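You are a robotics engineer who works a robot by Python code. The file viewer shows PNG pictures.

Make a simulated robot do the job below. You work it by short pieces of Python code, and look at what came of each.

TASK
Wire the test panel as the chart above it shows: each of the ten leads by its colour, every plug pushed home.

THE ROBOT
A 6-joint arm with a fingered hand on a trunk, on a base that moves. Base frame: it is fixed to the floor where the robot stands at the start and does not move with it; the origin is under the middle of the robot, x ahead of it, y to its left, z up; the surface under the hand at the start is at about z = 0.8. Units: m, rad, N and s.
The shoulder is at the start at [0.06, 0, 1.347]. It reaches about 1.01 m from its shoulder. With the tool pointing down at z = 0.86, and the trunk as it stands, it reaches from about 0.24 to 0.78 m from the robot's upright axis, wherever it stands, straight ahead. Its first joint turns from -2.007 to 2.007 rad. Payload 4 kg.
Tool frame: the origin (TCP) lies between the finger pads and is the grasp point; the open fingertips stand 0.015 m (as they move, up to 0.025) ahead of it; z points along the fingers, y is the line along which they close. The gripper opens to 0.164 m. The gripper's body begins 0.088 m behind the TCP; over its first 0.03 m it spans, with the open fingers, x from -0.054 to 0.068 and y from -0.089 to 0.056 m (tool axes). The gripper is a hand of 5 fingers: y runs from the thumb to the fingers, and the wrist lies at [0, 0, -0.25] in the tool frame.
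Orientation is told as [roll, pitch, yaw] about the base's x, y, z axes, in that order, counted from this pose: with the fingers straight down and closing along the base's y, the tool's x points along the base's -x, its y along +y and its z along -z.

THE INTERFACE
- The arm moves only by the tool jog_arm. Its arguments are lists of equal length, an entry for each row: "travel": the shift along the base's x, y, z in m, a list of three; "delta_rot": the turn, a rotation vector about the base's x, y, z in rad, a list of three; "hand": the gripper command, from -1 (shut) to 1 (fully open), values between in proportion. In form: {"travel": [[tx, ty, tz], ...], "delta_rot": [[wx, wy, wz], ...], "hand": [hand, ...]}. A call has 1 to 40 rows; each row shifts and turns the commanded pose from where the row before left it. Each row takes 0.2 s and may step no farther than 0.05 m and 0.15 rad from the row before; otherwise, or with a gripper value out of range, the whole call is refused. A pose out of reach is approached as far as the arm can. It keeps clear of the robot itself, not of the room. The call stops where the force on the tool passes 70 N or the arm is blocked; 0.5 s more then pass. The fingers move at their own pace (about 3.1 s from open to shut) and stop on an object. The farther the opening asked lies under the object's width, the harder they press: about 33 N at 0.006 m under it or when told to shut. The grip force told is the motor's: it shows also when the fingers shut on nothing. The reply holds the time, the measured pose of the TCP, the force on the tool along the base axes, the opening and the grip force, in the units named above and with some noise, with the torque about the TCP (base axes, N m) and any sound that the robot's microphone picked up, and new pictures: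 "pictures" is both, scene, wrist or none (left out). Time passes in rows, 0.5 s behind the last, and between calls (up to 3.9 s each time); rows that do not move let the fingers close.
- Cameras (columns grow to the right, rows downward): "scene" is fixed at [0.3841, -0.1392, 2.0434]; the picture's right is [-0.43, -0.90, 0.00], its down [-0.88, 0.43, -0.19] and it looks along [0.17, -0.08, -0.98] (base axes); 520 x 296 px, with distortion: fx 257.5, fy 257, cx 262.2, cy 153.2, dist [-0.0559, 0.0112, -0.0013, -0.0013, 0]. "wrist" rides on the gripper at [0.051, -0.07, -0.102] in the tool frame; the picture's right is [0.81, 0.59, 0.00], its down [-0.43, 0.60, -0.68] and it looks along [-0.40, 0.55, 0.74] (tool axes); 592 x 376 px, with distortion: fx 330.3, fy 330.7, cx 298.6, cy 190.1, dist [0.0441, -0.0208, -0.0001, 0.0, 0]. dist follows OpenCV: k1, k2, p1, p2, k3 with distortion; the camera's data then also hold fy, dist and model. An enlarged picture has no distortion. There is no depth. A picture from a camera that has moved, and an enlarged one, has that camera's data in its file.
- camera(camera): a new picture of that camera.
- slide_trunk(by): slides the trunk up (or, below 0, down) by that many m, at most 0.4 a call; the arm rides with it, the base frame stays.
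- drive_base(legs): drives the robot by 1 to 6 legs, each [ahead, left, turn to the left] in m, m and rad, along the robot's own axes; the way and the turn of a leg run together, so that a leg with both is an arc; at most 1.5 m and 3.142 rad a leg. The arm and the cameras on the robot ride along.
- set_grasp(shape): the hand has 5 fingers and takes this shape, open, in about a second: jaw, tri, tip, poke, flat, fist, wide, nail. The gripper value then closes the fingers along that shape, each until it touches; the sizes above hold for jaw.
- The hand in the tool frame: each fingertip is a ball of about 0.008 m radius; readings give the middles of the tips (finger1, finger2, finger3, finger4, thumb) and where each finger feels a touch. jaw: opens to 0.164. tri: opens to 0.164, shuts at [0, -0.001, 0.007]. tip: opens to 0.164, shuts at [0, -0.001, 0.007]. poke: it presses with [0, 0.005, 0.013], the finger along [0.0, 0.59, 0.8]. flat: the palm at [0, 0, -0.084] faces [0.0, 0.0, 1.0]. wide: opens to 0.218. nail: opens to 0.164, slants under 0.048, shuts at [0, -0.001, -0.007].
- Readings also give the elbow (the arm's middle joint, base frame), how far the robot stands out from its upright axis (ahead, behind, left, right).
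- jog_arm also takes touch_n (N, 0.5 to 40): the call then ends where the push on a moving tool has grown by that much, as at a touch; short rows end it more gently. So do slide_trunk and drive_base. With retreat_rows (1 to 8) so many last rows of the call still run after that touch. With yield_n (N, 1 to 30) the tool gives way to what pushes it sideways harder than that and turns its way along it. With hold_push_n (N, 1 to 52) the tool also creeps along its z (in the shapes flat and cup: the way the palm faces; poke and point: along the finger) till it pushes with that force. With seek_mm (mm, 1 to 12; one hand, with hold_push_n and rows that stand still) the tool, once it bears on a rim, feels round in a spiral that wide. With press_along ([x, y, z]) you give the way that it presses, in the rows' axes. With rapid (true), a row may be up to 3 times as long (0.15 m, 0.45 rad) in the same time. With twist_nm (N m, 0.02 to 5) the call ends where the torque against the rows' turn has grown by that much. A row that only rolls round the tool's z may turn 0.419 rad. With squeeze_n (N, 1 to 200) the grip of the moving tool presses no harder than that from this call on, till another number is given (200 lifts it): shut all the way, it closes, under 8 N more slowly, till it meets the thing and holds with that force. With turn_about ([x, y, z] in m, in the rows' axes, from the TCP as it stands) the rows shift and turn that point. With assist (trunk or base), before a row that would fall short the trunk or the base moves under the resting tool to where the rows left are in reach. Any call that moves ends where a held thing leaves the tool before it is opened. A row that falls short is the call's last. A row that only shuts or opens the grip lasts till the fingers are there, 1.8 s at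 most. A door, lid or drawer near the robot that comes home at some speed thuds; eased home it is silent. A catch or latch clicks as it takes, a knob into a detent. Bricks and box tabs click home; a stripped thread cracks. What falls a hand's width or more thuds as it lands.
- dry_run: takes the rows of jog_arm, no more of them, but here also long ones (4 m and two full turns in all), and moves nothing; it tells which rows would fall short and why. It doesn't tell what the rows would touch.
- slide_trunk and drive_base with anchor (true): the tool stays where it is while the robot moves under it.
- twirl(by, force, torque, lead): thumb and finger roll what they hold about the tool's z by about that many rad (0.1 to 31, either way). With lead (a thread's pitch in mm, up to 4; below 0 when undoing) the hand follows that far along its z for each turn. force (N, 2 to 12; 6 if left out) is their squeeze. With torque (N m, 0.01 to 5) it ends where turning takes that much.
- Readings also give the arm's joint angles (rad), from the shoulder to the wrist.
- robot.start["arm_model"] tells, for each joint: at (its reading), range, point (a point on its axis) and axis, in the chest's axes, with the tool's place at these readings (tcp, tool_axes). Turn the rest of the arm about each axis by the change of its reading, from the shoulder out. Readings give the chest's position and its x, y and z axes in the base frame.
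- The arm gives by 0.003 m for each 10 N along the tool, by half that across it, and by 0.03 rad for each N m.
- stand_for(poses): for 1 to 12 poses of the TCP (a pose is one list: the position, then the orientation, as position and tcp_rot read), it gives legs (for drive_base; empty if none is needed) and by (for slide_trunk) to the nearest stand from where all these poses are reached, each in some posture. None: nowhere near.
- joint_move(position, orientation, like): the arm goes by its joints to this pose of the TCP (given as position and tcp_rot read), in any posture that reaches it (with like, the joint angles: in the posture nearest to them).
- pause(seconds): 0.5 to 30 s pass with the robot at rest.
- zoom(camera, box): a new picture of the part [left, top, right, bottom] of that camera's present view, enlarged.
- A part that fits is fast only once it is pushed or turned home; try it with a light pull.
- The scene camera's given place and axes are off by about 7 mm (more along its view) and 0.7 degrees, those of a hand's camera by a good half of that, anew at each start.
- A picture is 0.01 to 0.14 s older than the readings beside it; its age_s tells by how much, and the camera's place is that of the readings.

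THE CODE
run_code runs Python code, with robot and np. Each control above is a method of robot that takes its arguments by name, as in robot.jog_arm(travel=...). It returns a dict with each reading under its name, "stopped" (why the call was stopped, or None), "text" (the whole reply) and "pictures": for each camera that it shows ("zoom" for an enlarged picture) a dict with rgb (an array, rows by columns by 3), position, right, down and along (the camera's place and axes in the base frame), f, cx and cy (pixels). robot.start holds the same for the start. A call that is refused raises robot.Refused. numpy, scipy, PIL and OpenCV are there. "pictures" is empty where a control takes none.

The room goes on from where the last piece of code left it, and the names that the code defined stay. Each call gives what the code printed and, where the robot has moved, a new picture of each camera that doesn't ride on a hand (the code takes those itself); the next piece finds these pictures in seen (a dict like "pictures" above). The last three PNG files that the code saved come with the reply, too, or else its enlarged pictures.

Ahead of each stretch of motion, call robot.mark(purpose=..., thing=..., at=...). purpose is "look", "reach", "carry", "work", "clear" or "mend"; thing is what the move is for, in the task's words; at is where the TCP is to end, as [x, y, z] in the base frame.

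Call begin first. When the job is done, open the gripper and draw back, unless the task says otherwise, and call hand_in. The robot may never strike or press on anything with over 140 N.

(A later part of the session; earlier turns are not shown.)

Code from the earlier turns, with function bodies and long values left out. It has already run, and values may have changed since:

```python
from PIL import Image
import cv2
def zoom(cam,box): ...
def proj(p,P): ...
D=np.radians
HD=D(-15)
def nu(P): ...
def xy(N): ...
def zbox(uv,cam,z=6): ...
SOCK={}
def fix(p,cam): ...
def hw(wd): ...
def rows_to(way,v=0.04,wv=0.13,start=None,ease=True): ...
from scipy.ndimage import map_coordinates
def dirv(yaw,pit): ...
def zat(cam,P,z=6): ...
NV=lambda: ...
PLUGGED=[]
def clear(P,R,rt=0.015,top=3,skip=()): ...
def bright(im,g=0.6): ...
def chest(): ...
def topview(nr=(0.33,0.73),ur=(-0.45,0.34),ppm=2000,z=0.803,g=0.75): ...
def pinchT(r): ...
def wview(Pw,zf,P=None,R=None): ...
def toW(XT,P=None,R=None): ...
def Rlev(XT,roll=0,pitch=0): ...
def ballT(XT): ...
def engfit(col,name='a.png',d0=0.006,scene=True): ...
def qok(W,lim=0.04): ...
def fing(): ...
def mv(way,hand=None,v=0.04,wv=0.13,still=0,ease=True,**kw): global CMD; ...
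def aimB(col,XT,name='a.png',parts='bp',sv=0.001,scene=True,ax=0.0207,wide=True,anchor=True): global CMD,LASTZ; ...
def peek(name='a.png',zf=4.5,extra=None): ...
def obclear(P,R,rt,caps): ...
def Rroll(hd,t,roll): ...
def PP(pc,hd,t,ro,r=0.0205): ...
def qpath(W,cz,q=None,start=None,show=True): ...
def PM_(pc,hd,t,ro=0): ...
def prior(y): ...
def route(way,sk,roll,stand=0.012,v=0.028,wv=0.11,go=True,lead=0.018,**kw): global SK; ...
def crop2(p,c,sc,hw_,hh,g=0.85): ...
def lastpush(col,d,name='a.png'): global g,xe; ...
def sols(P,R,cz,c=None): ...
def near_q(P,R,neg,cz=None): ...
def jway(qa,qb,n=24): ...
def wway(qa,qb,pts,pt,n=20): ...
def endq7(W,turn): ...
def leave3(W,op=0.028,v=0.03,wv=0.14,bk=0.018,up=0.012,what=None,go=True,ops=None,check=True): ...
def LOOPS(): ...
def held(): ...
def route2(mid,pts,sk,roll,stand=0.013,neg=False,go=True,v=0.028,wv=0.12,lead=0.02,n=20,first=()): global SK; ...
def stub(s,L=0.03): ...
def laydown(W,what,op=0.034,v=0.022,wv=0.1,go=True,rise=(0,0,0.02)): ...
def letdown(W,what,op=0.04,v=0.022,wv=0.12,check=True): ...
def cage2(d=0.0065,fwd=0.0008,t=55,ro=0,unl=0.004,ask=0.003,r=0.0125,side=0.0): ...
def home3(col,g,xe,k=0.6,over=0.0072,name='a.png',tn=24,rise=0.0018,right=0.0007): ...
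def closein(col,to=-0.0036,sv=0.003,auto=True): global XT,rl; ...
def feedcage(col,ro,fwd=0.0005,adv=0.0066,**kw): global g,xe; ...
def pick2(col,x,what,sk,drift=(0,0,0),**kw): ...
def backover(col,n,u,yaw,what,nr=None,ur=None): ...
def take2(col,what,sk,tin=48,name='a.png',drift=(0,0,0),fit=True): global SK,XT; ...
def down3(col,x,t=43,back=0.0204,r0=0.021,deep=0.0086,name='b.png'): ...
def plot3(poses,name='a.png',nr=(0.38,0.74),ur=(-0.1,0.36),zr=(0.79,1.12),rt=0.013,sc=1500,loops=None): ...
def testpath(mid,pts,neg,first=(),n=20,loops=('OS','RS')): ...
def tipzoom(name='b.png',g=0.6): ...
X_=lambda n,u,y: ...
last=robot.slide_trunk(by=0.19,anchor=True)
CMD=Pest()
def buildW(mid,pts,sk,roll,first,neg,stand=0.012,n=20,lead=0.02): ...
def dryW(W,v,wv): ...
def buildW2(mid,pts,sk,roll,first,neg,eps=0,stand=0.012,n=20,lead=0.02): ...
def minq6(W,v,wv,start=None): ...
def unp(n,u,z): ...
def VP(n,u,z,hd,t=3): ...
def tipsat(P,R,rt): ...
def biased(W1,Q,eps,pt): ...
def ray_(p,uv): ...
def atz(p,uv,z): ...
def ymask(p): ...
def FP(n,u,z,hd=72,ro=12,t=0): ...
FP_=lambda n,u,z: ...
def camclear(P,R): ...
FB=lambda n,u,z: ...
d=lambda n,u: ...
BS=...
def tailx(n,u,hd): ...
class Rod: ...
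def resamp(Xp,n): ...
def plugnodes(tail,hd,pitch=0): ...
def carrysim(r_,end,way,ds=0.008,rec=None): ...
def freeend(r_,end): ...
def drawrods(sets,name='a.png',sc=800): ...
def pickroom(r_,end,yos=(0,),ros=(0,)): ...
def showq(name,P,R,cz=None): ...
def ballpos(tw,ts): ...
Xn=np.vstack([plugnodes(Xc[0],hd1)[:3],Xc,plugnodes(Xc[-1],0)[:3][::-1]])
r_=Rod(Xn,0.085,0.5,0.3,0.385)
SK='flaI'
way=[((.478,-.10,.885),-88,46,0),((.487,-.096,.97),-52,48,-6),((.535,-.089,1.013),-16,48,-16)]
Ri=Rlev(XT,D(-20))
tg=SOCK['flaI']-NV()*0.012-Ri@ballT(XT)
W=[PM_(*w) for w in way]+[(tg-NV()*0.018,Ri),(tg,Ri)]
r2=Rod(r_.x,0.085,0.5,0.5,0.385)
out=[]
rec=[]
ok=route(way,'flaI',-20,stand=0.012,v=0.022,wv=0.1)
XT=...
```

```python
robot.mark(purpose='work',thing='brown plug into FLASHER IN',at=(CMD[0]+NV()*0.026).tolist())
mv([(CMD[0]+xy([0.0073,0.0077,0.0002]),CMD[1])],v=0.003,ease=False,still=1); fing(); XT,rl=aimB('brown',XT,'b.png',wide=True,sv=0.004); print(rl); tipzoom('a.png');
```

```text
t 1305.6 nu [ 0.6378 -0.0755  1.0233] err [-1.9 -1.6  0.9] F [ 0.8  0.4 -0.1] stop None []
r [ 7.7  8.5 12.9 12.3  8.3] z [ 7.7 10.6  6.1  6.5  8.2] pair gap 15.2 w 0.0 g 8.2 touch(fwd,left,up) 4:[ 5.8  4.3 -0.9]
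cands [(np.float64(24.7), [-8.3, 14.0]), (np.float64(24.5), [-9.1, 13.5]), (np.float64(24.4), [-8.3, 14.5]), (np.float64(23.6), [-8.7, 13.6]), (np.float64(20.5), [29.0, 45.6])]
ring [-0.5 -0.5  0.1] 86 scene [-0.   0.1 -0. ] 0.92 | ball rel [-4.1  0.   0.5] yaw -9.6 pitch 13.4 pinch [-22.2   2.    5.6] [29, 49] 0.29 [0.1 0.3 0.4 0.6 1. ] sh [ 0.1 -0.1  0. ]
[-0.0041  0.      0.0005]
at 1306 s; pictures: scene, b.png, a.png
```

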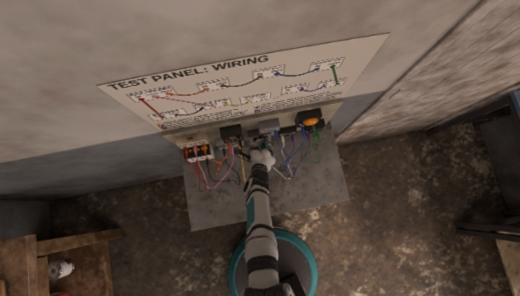

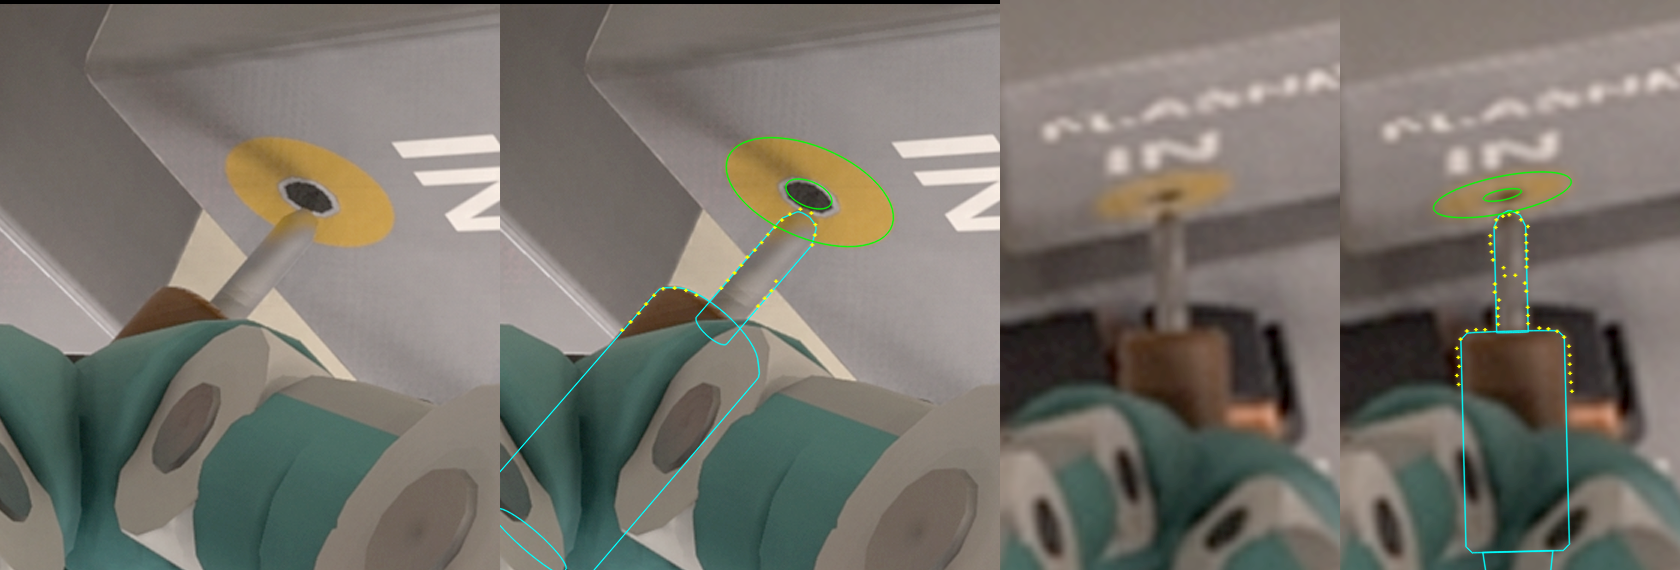

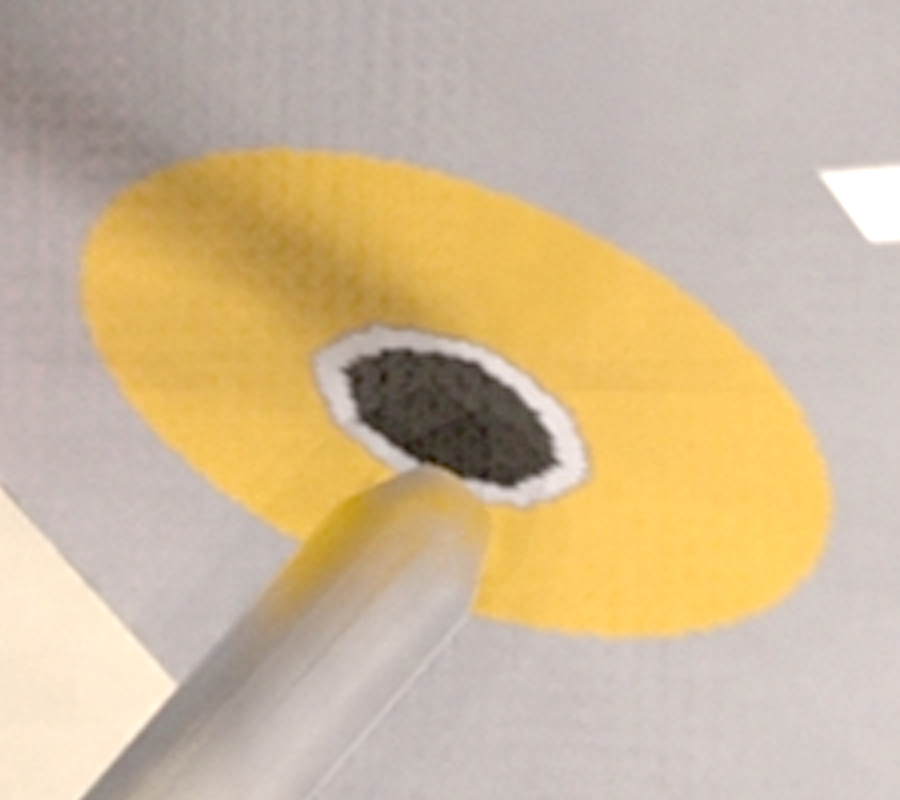

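```python
mv([(CMD[0]+xy([0.001,0.0003,-0.0008]),CMD[1]),(CMD[0]+xy([0.0032,0.0003,-0.0008]),CMD[1]),(CMD[0]+xy([0.005,0.0,-0.0004]),CMD[1])],v=0.0014,ease=False); fing(); peek('a.png'); tipzoom('b.png');
```

```text
t 1306.7 nu [ 0.643  -0.0753  1.021 ] err [-1.5 -1.2 -1.3] F [-2.5  0.7 -1.2] stop None []
r [ 7.7  8.5 12.9 12.3  8.3] z [ 7.7 10.6  6.1  6.5  8.2] pair gap 15.2 w 0.0 g 8.1 touch(fwd,left,up) 4:[ 4.9  4.9 -1.6]
at 1307 s; pictures: scene, a.png, b.png
```

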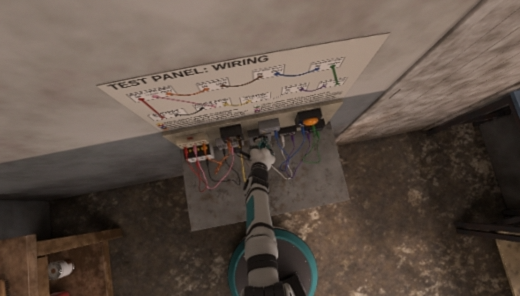

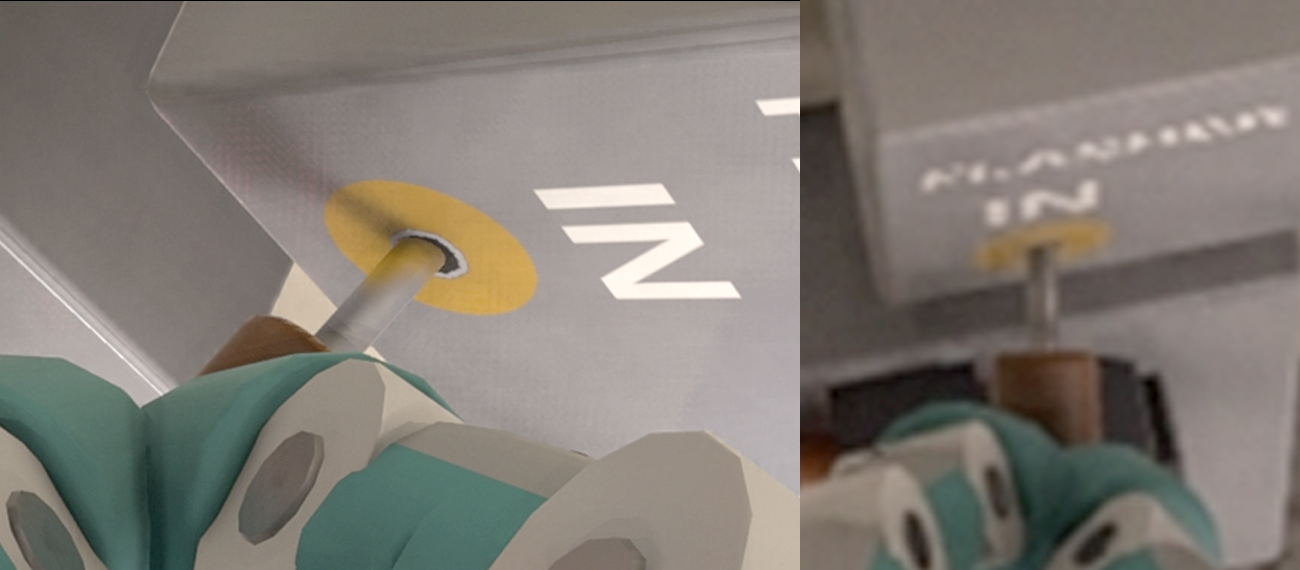

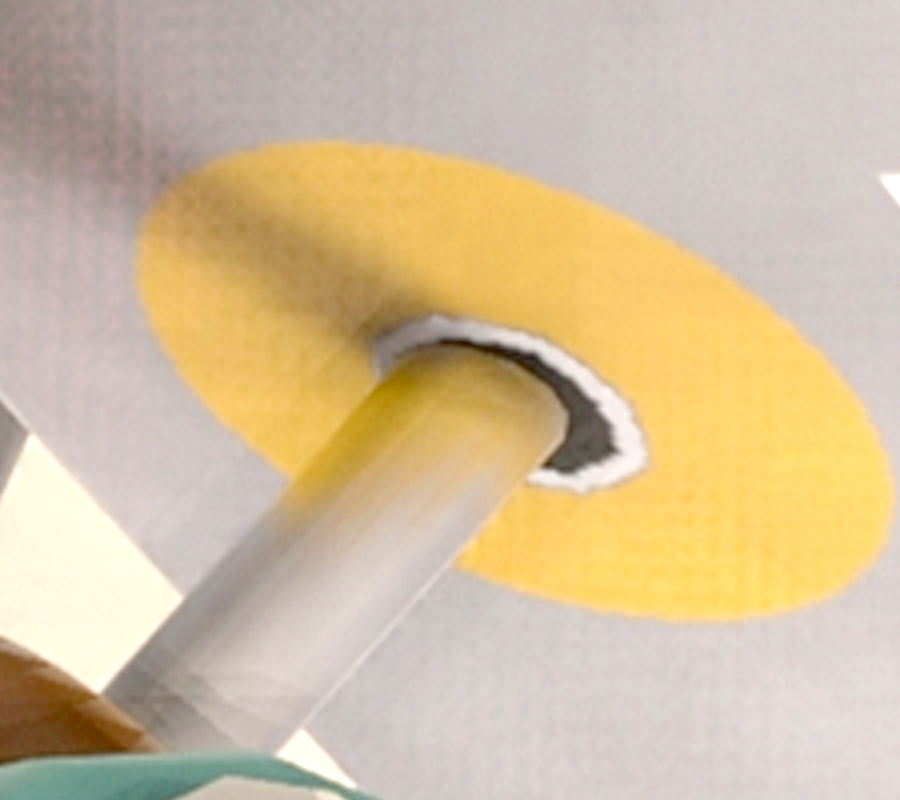

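```python
mv([(CMD[0]+xy([0.0014,-0.0045,0.006]),CMD[1])],v=0.0022,ease=False); fing(); g,xe=engfit('brown','b.png',0.011)
```

```text
t 1307.8 nu [ 0.6439 -0.079   1.0255] err [-1.9 -0.3 -2.7] F [-4.   1.1 -1.5] stop None []
r [ 7.7  8.4 13.1 12.3  8.3] z [7.7 9.9 7.2 6.5 8.2] pair gap 14.6 w 0.0 g 7.6 touch(fwd,left,up) 4:[ 4.3  5.  -1.7]
gap 11.1 yaw -4.5 pitch 10.1 pinch rel [-44.5   6.1  -3. ] ring [-0.7 -1.   0.4] 86 [11, 19] [0.2 0.4 0.5 1.  1.4]
at 1308 s; pictures: scene, b.png
```

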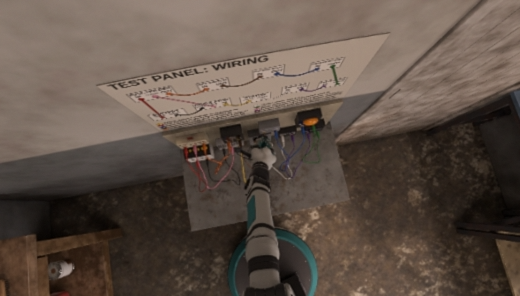

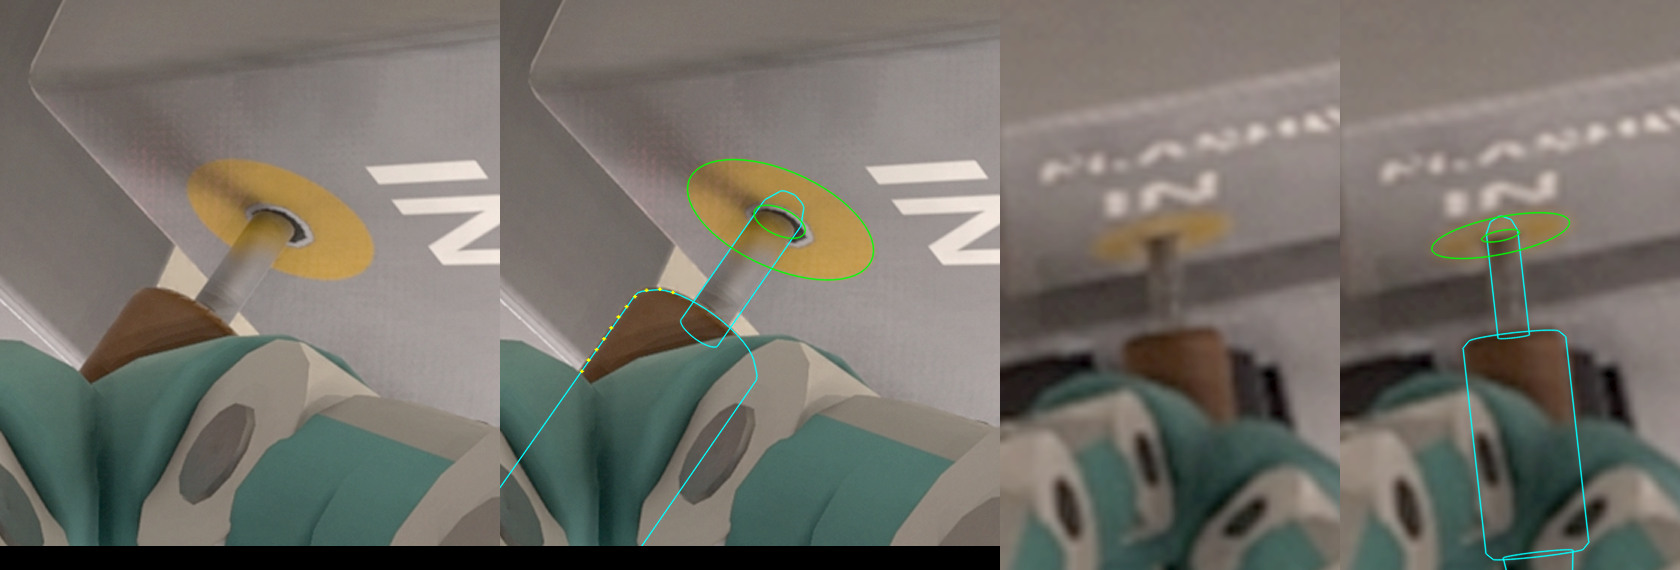

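```python
mv([(CMD[0]+xy([0.0012,-0.003,0.0055]),CMD[1]),(CMD[0]+xy([0.0056,-0.0036,0.0068]),CMD[1])],v=0.0021,ease=False); fing(); g,xe=engfit('brown','b.png',0.007)
```

```text
t 1309.5 nu [ 0.6495 -0.0832  1.0328] err [-2.  -1.  -2.2] F [-6.9  0.9 -0.4] stop None []
r [ 7.8  8.4 13.1 12.3  8.8] z [7.4 9.9 7.2 6.5 7.2] pair gap 14.6 w 0.0 g 8.2 touch(fwd,left,up) 
gap 6.0 yaw 1.4 pitch -0.1 pinch rel [-38.9   1.5   4.6] ring [-0.7 -0.6  0.1] 83 [12, 9] [0.1 0.5 0.5 1.5 1.7]
at 1310 s; pictures: scene, b.png
```

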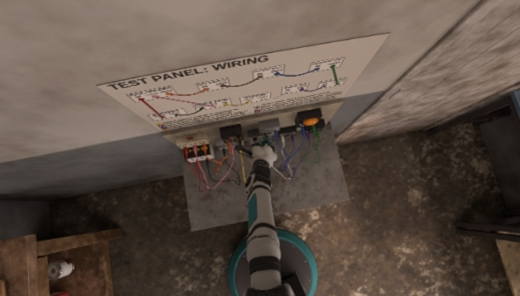

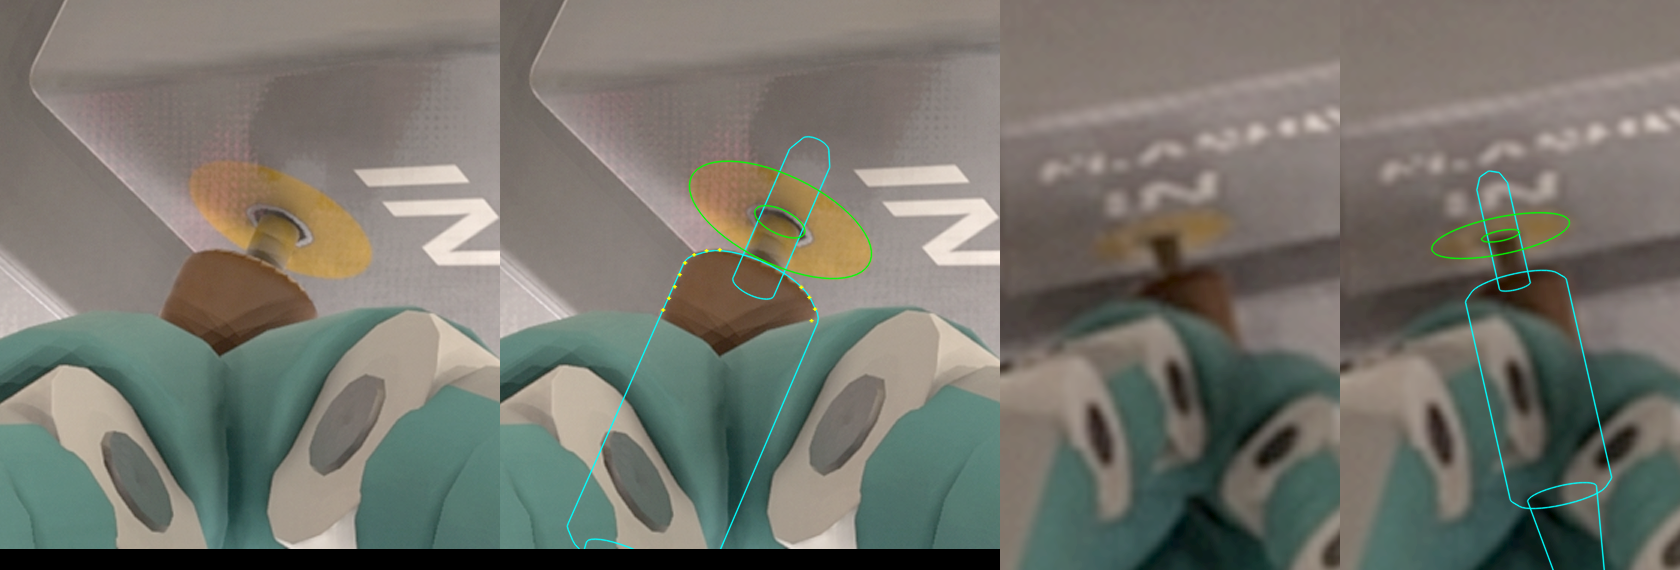

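```python
cage2(d=0.010,fwd=-0.0008,ro=-20,side=0.0006); g,xe=engfit('brown','a.png',g)
```

```text
clear [(15.5, 'fla', 'f1.0'), (17.7, 'plug_flaO', 'f2.0')] [('BS', 11.8), ('OS', 84.9), ('GS', 166.6), ('KS', 211.6), ('VS', 175.6), ('RS', 242.5), ('PS', 188.0)]
t 1312.6 nu [ 0.6462 -0.0864  1.0238] F [-1.9  0.1  0.6] stop None []
r [10.5  9.6 12.7 12.1  9.9] z [7.2 7.9 8.2 8.4 6.5] pair gap 15.0 w 0.002 g 8.5 touch(fwd,left,up) 2:[ 9.3 -6.   7.8] 3:[ 2.  -3.4  4.3] 4:[1.5 4.  3.2] 5:[8.6 5.8 8. ]
gap 6.0 yaw 1.3 pitch 0.3 pinch rel [-39.2  -2.   -5.3] ring [-0.8 -1.5  0.7] 72 [14, 20] [0.2 0.4 0.4 1.3 1.5]
at 1313 s; pictures: scene, a.png
```

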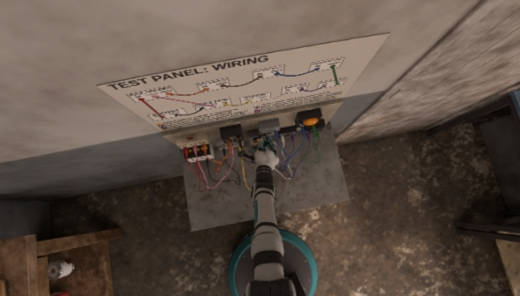

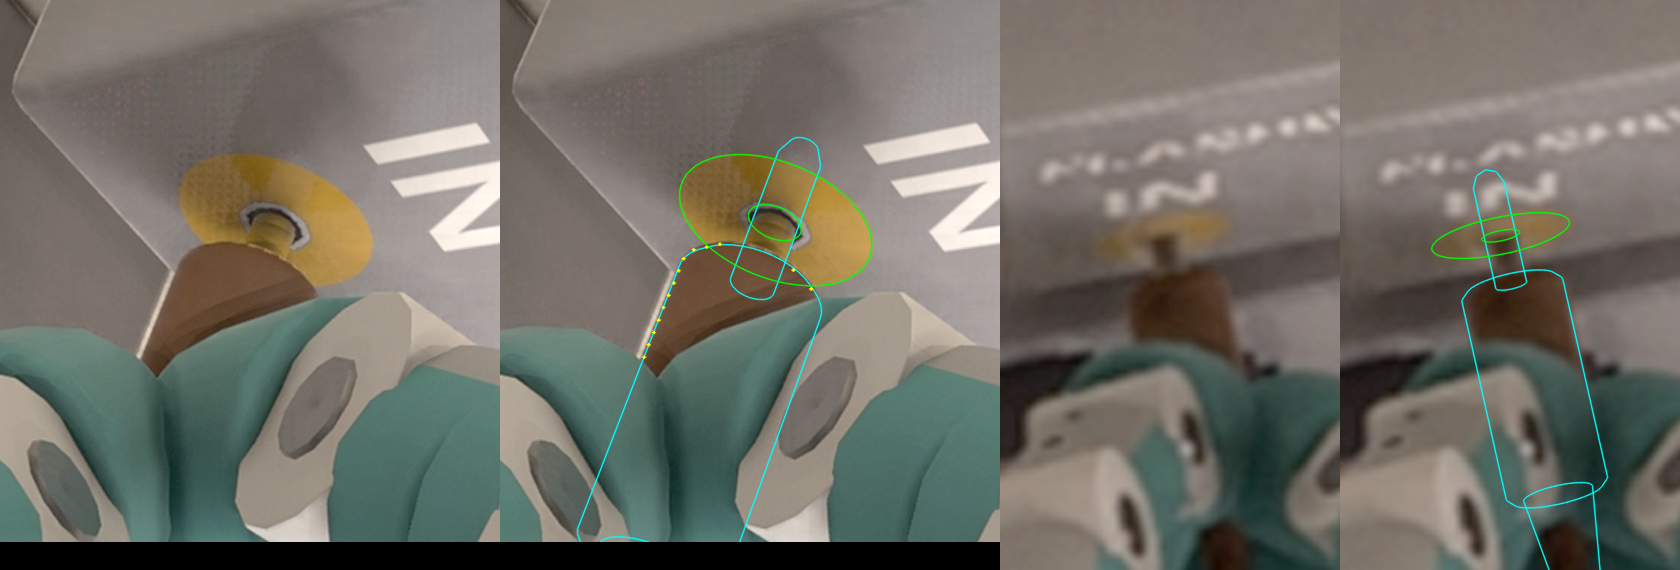

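```python
sn,g,xe=home3('brown',g,xe,over=0.0078); print(sn,g,len(PLUGGED),PLUGGED[-2:])
```

```text
t 1313.9 nu [ 0.6532 -0.0855  1.0241] err [-6.8  0.4 -1.8] F [-16.3   1.3   2.1] stop None ['heard: snap']
r [ 9.   9.5 12.8 12.5  9.9] z [7.7 6.4 7.8 8.4 6.5] pair gap 16.1 w 0.0019 g 8.0 touch(fwd,left,up) 2:[ 8.  -4.   6.5] 3:[ 1.7 -2.9  3.1] 4:[2.2 2.6 2.2] 5:[9.4 6.  8.8]
t 1314.8 nu [ 0.6511 -0.0865  1.0258] err [ 2.5 -0.6 -0.7] F [-0.   2.2 -0.1] stop None []
r [ 9.3  7.8 11.1 11.7  9.9] z [6.7 5.7 8.1 7.6 6.5] pair gap 15.2 w 0.0019 g 8.2 touch(fwd,left,up) 2:[ 8.1 -4.   4.7] 3:[ 1.2 -3.2  2.7] 4:[2.2 2.5 2.4] 5:[9.6 5.4 7.5]
gap -2.1 yaw 1.3 pitch -2.0 pinch rel [-34.1  -1.3  -2.4] ring [-0.6 -1.7  1. ] 49 [20, 18] [0.2 0.3 0.3 1.6 1.9]
True -0.0021360974783482785 20 ['keyO', 'flaI']
at 1315 s; pictures: scene, a.png
```

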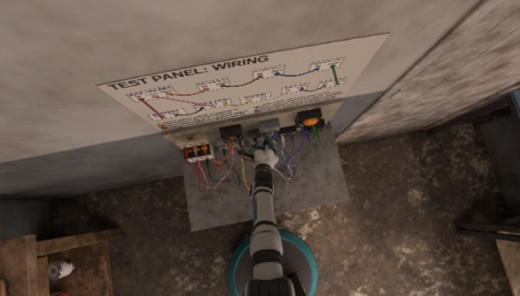

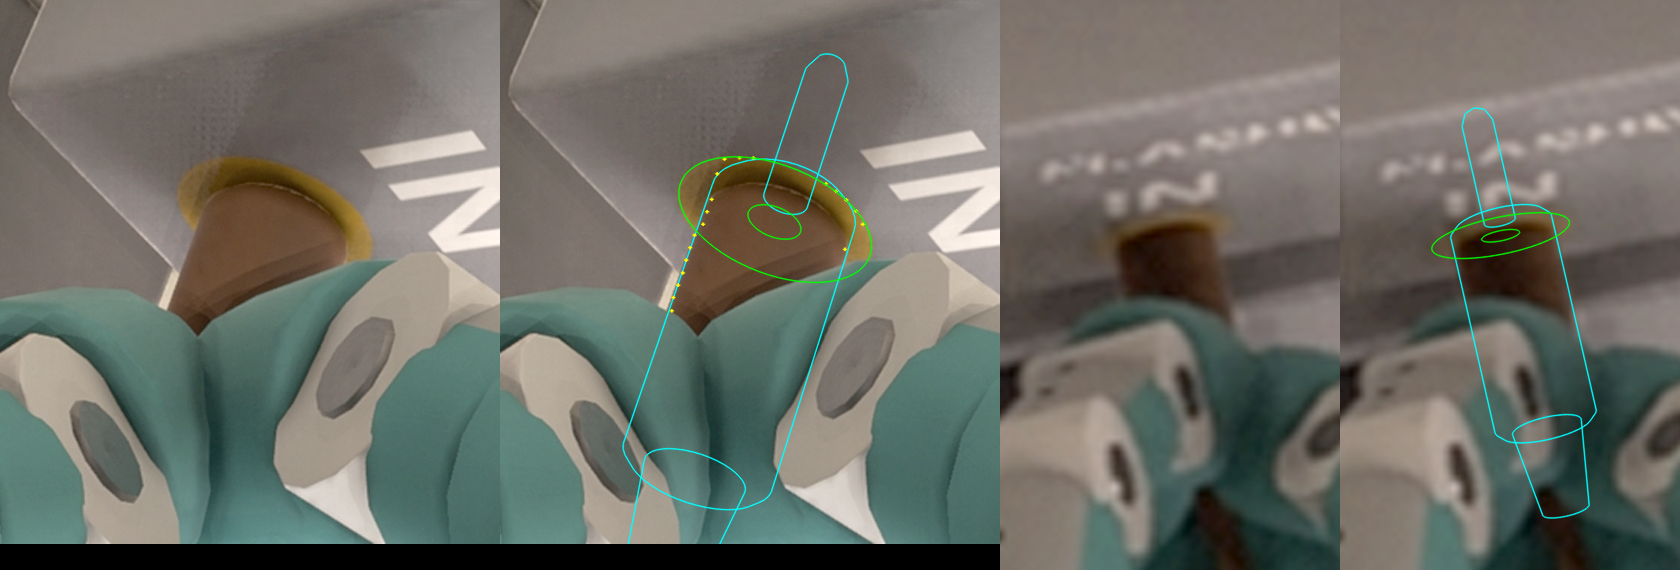

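```python
W=[PP((.575,-.082,1.062),0,56,-18),PP((.485,-.075,1.10),0,60,-18)]
print(qok(W)); qpath(W,chest()[2]); P,R=W[-1]; print(clear(P,R,0.09,2),[(k,obclear(P,R,0.09,S)[0]) for k,S in LOOPS().items()])
ops=[hw(0.03)]*3+[hw(0.04),hw(0.06),hw(0.09),hw(0.12),1.0]
leave3(W,op=0.03,v=0.024,wv=0.1,ops=ops,go=False)
```

```text
JOINT LIMIT [ 0.36  0.04  0.    2.08  0.03 -0.56  1.34] [ 0.41  0.53  0.    2.58  0.23 -0.48  1.51]
False
    [ 0.38  0.32  0.    2.29  0.15 -0.48  1.42] min|q6| 0.48
    [ 0.41  0.04  0.    2.58  0.03 -0.56  1.51] min|q6| 0.49
[(142.7, 'keyk', 'f5.0'), (160.6, 'plug_keyO', 'f5.0')] [('BS', 165.4), ('OS', 162.0), ('GS', 222.9), ('KS', 246.1), ('VS', 261.3), ('RS', 245.9), ('PS', 211.1)]
clear (28.5, 'fla', 'f1.0') [('BS', (49.0, 'f3.0')), ('OS', (106.9, 'f5.1')), ('GS', (188.6, 'f3.1')), ('KS', (234.8, 'f4.2')), ('VS', (213.8, 'f3.0')), ('RS', (251.0, 'f5.2')), ('PS', (214.6, 'f5.2'))]
JOINT LIMIT [ 0.35  0.04  0.    2.08  0.03 -0.56  1.31] [ 0.41  0.53  0.    2.58  0.27 -0.48  1.51]
Traceback (most recent call last):
  File "code588", line 4, in <module>
    leave3(W,op=0.03,v=0.024,wv=0.1,ops=ops,go=False)
    ~~~~~~^^^^^^^^^^^^^^^^^^^^^^^^^^^^^^^^^^^^^^^^^^^
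  File "code372", line 6, in leave3
    if check and not qok(W): raise Short('limit')
                             ^^^^^^^^^^^^^^^^^^^^
Short: limit
at 1315 s; pictures: none, as the robot has not moved
```

```python
W=[PP((.578,-.082,1.062),0,55,-18),PP((.503,-.075,1.11),0,54,-18)]
P,R=W[-1]; print(qok(W),clear(P,R,0.09,2),[(k,obclear(P,R,0.09,S)[0]) for k,S in LOOPS().items()])
if qok(W):
    leave3(W,op=0.03,v=0.024,wv=0.1,ops=ops)
    print(last['text'][:600])
im=topview(ur=(-0.45,0.34),nr=(0.33,0.78),ppm=2000); Image.fromarray(im).save('a.png')
w=robot.camera(camera='wrist')['pictures']['wrist']; Image.fromarray(cv2.resize(bright(w['rgb'],0.8),None,fx=2,fy=2,interpolation=cv2.INTER_CUBIC)).save('b.png')
```

```text
True [(123.5, 'keyk', 'f5.0'), (144.9, 'key', 'f5.0')] [('BS', 160.6), ('OS', 154.2), ('GS', 223.7), ('KS', 255.4), ('VS', 270.4), ('RS', 243.5), ('PS', 208.8)]
clear (28.6, 'fla', 'f1.0') [('BS', (49.6, 'f3.0')), ('OS', (107.3, 'f5.1')), ('GS', (189.0, 'f3.1')), ('KS', (235.6, 'f4.2')), ('VS', (214.5, 'f3.0')), ('RS', (251.3, 'f5.2')), ('PS', (214.8, 'f5.2'))]
t 1317.9 nu [ 0.5074 -0.0694  1.1269] err [0.3 0.2 0.3] F [-0.1 -0.2  0.2] stop None [] q [0.379, 0.03, 0.0, 2.475, 0.215, -0.353, 1.356]
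time_s: 1317.9
position: [0.474, -0.1937, 1.1271]
tcp_rot: [0.094, 0.98, 2.789]
contact_force: [-0.2, -0.2, 0.2]
ft_torque: [-0.02, 0.0, 0.01]
width: 0.099
grasp_force: 0.0
shape: jaw
fingertips: [[0.0536, -0.0174, 0.0066], [0.0336, 0.0458, 0.0068], [-0.033, 0.0462, 0.0054], [-0.054, -0.0181, 0.0062], [-0.0003, -0.058, 0.0068]]
joint angles: [0.379, 0.03, 0.0, 2.475, 0.215, -0.353, 1.356]
elbow: [0.0374, -0.0025, 1.566]
joints allow a turn about the tool's z of: [1.571, -4.363]
trunk travel left (down, up): [-0.745, 0.245]
robot x, y, heading: [-0.0716, 0.0172, -0.002]
stands out: [0.598, 0.33
at 1319 s; pictures: scene, a.png, b.png
```

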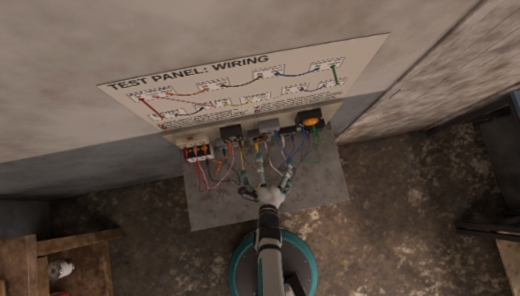

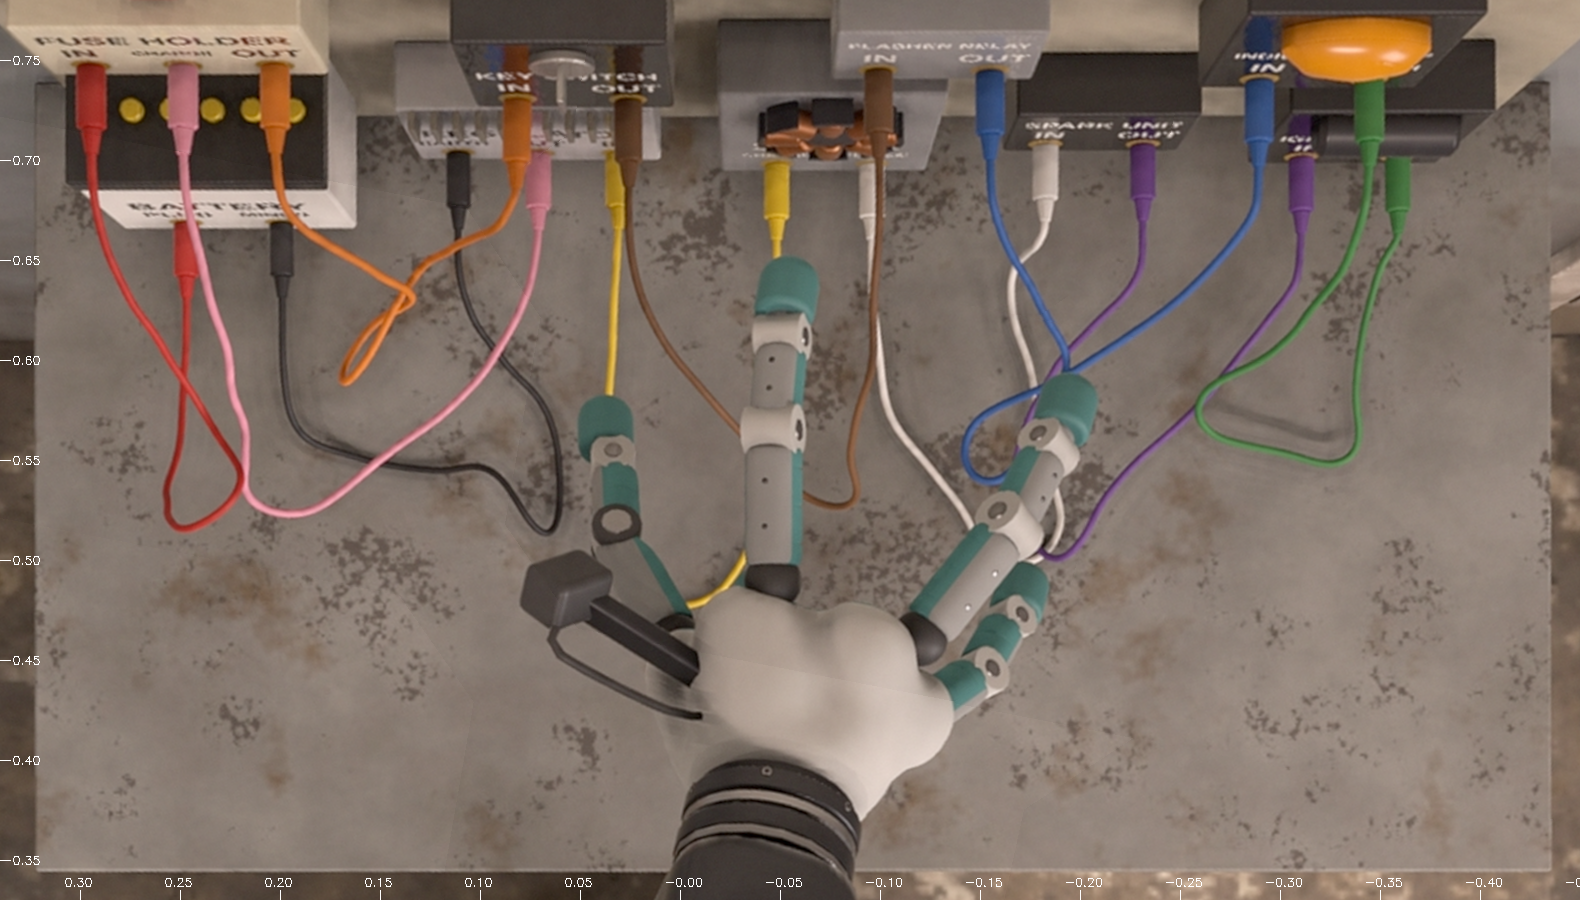

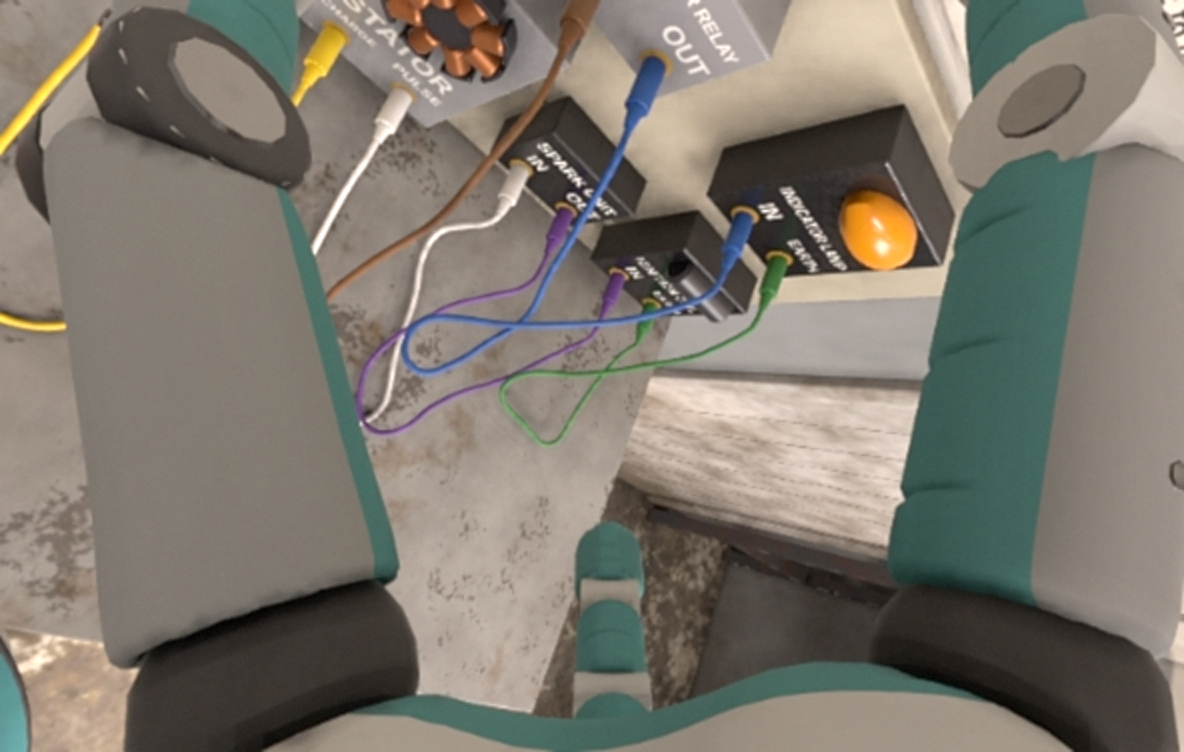

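```python
def wallview(n=0.72,ur=(-0.5,0.42),zr=(1.08,1.55),ppm=1900):
    base=fix(robot.camera(camera='scene')['pictures']['scene'],'scene')
    zs_=np.arange(zr[1],zr[0],-1/ppm); us=np.arange(ur[1],ur[0],-1/ppm); Z_,U_=np.meshgrid(zs_,us,indexing='ij'); Xw=xy(np.stack([np.full_like(Z_,n),U_,Z_],-1).reshape(-1,3))
    uv=proj(base,Xw); out=np.zeros((len(Xw),3),np.float32); best=np.full(len(Xw),-1.); lo,hi=np.clip(uv.min(0),0,[519,295]),np.clip(uv.max(0),0,[519,295]); nx=int(np.ceil((hi[0]-lo[0])/70)); ny=int(np.ceil((hi[1]-lo[1])/38))
    for i in range(nx):
        for j in range(ny):
            c=lo+(hi-lo)*[(i+.5)/nx,(j+.5)/ny]; zp=fix(zoom('scene',zbox(c,'scene',6)),'scene'); q=proj(zp,Xw); H_,W_=zp['rgb'].shape[:2]
            m=np.minimum(np.minimum(q[:,0],W_-1-q[:,0]),np.minimum(q[:,1],H_-1-q[:,1])); k=(m>0)&(m>best)
            for ch in range(3): out[k,ch]=map_coordinates(zp['rgb'][...,ch].astype(np.float32),[q[k,1],q[k,0]],order=3,mode='nearest')
            best[k]=m[k]
    return bright(np.clip(out.reshape(len(zs_),len(us),3),0,255),0.8)
Image.fromarray(wallview()).save('a.png')
tiles=[]
order=['fusI','fusC','fusO','keyI','keyO','flaI','flaO','lampI','lampE','coilE','bat+','bat-','regE','regO','regI','staC','staP','spaI','spaO','coilI']
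for s in order:
    c=SOCK[s]-NV()*0.012; zs=zat('scene',c,6); im=crop2(zs,proj(zs,c)[0],4.2,85,150,0.62).copy(); cv2.putText(im,s,(3,14),0,0.5,(255,255,255),1); tiles.append(im)
Image.fromarray(np.vstack([np.hstack(tiles[:10]),np.hstack(tiles[10:])])).save('b.png')
```

```text
at 1319 s; pictures: a.png, b.png
```

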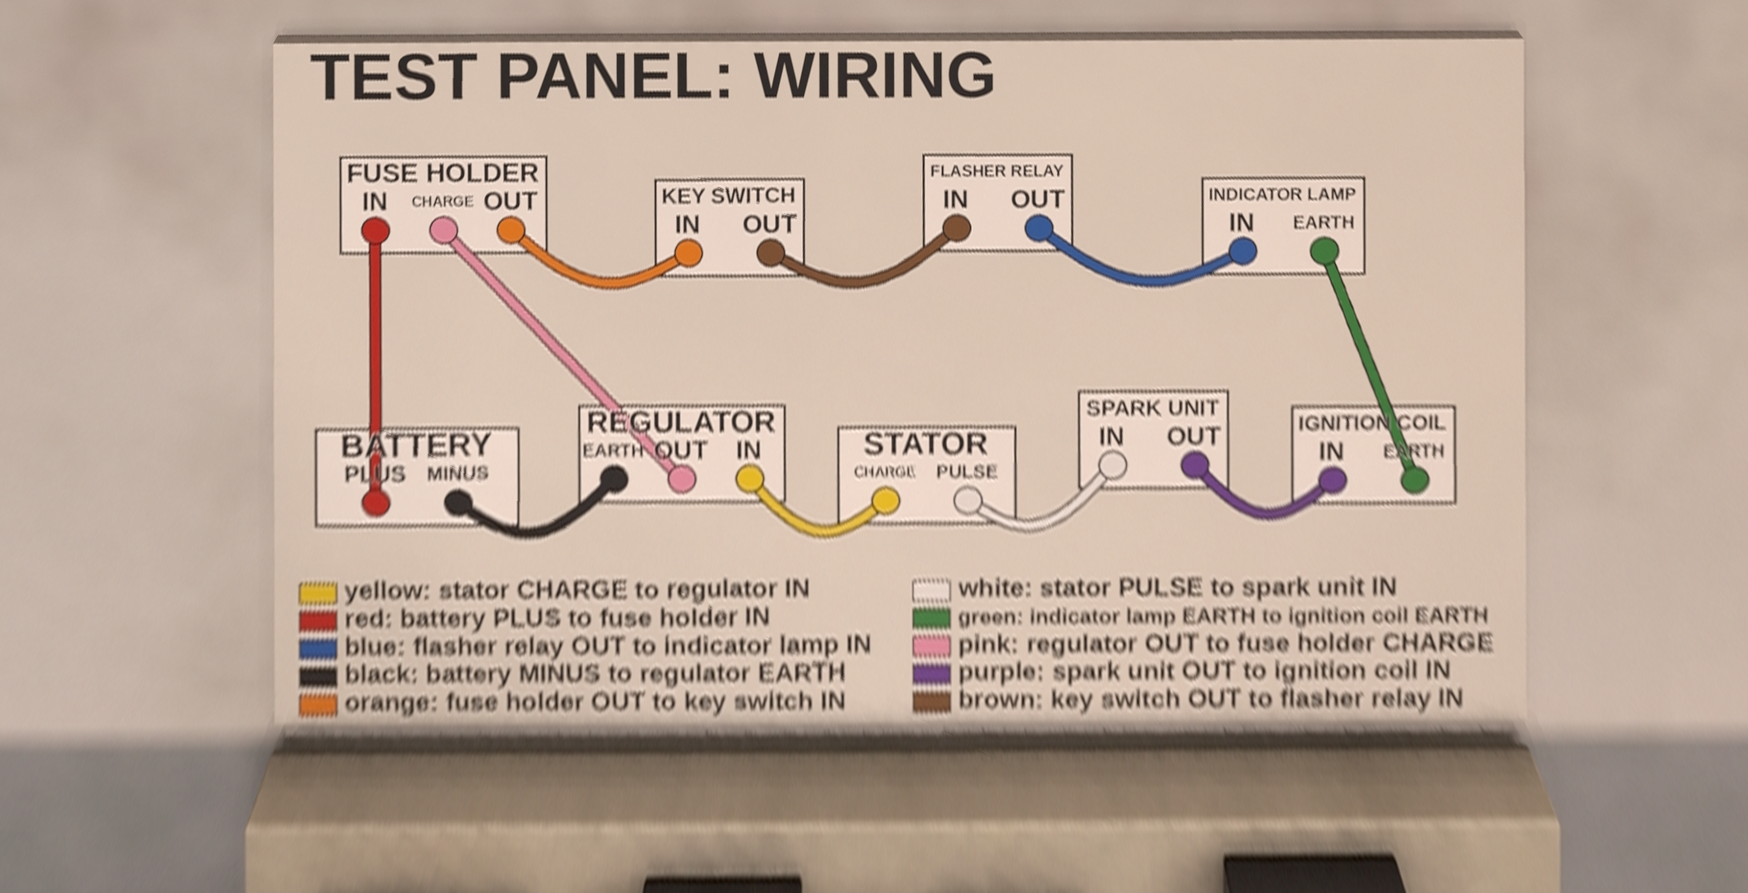

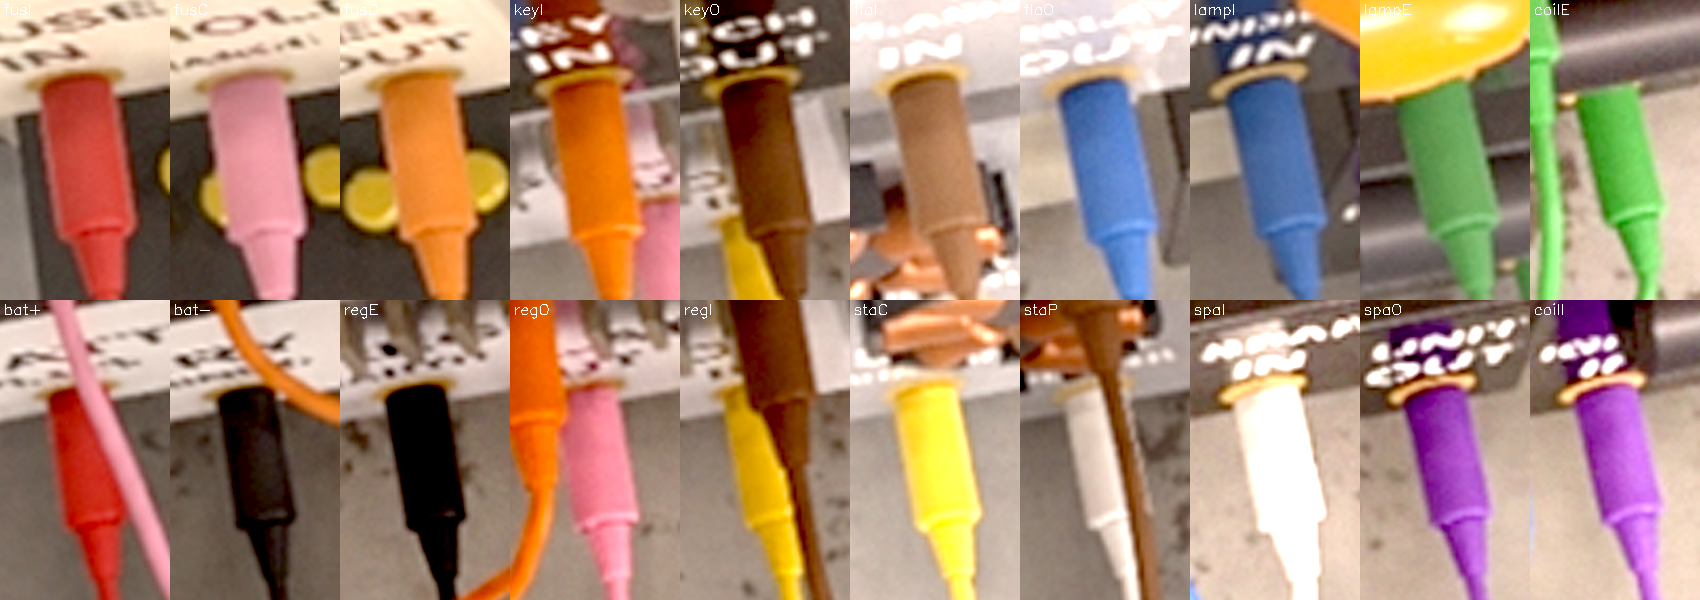

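```python
tiles=[]
for s in ('lampE','coilE','lampI','coilI'):
    c=SOCK[s]-NV()*0.008; z=wview(c,6); tiles.append(crop2(z,proj(z,c)[0],1.8,200,200,0.65))
Image.fromarray(np.hstack(tiles)).save('a.png')
```

```text
at 1319 s; pictures: a.png
```

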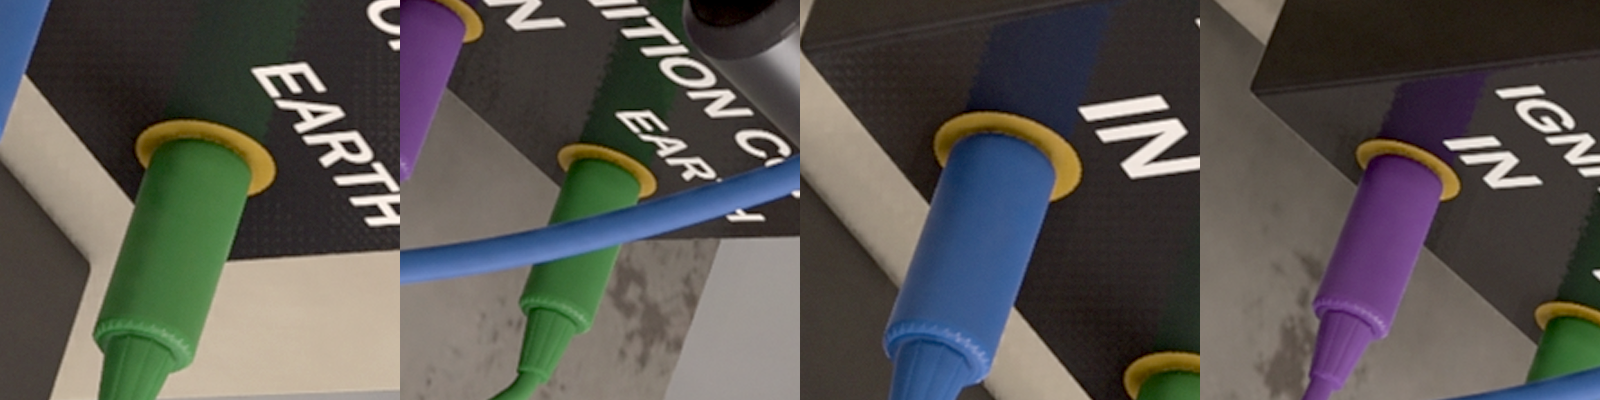

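Request:
hand_in()

```text
Handed in.
```

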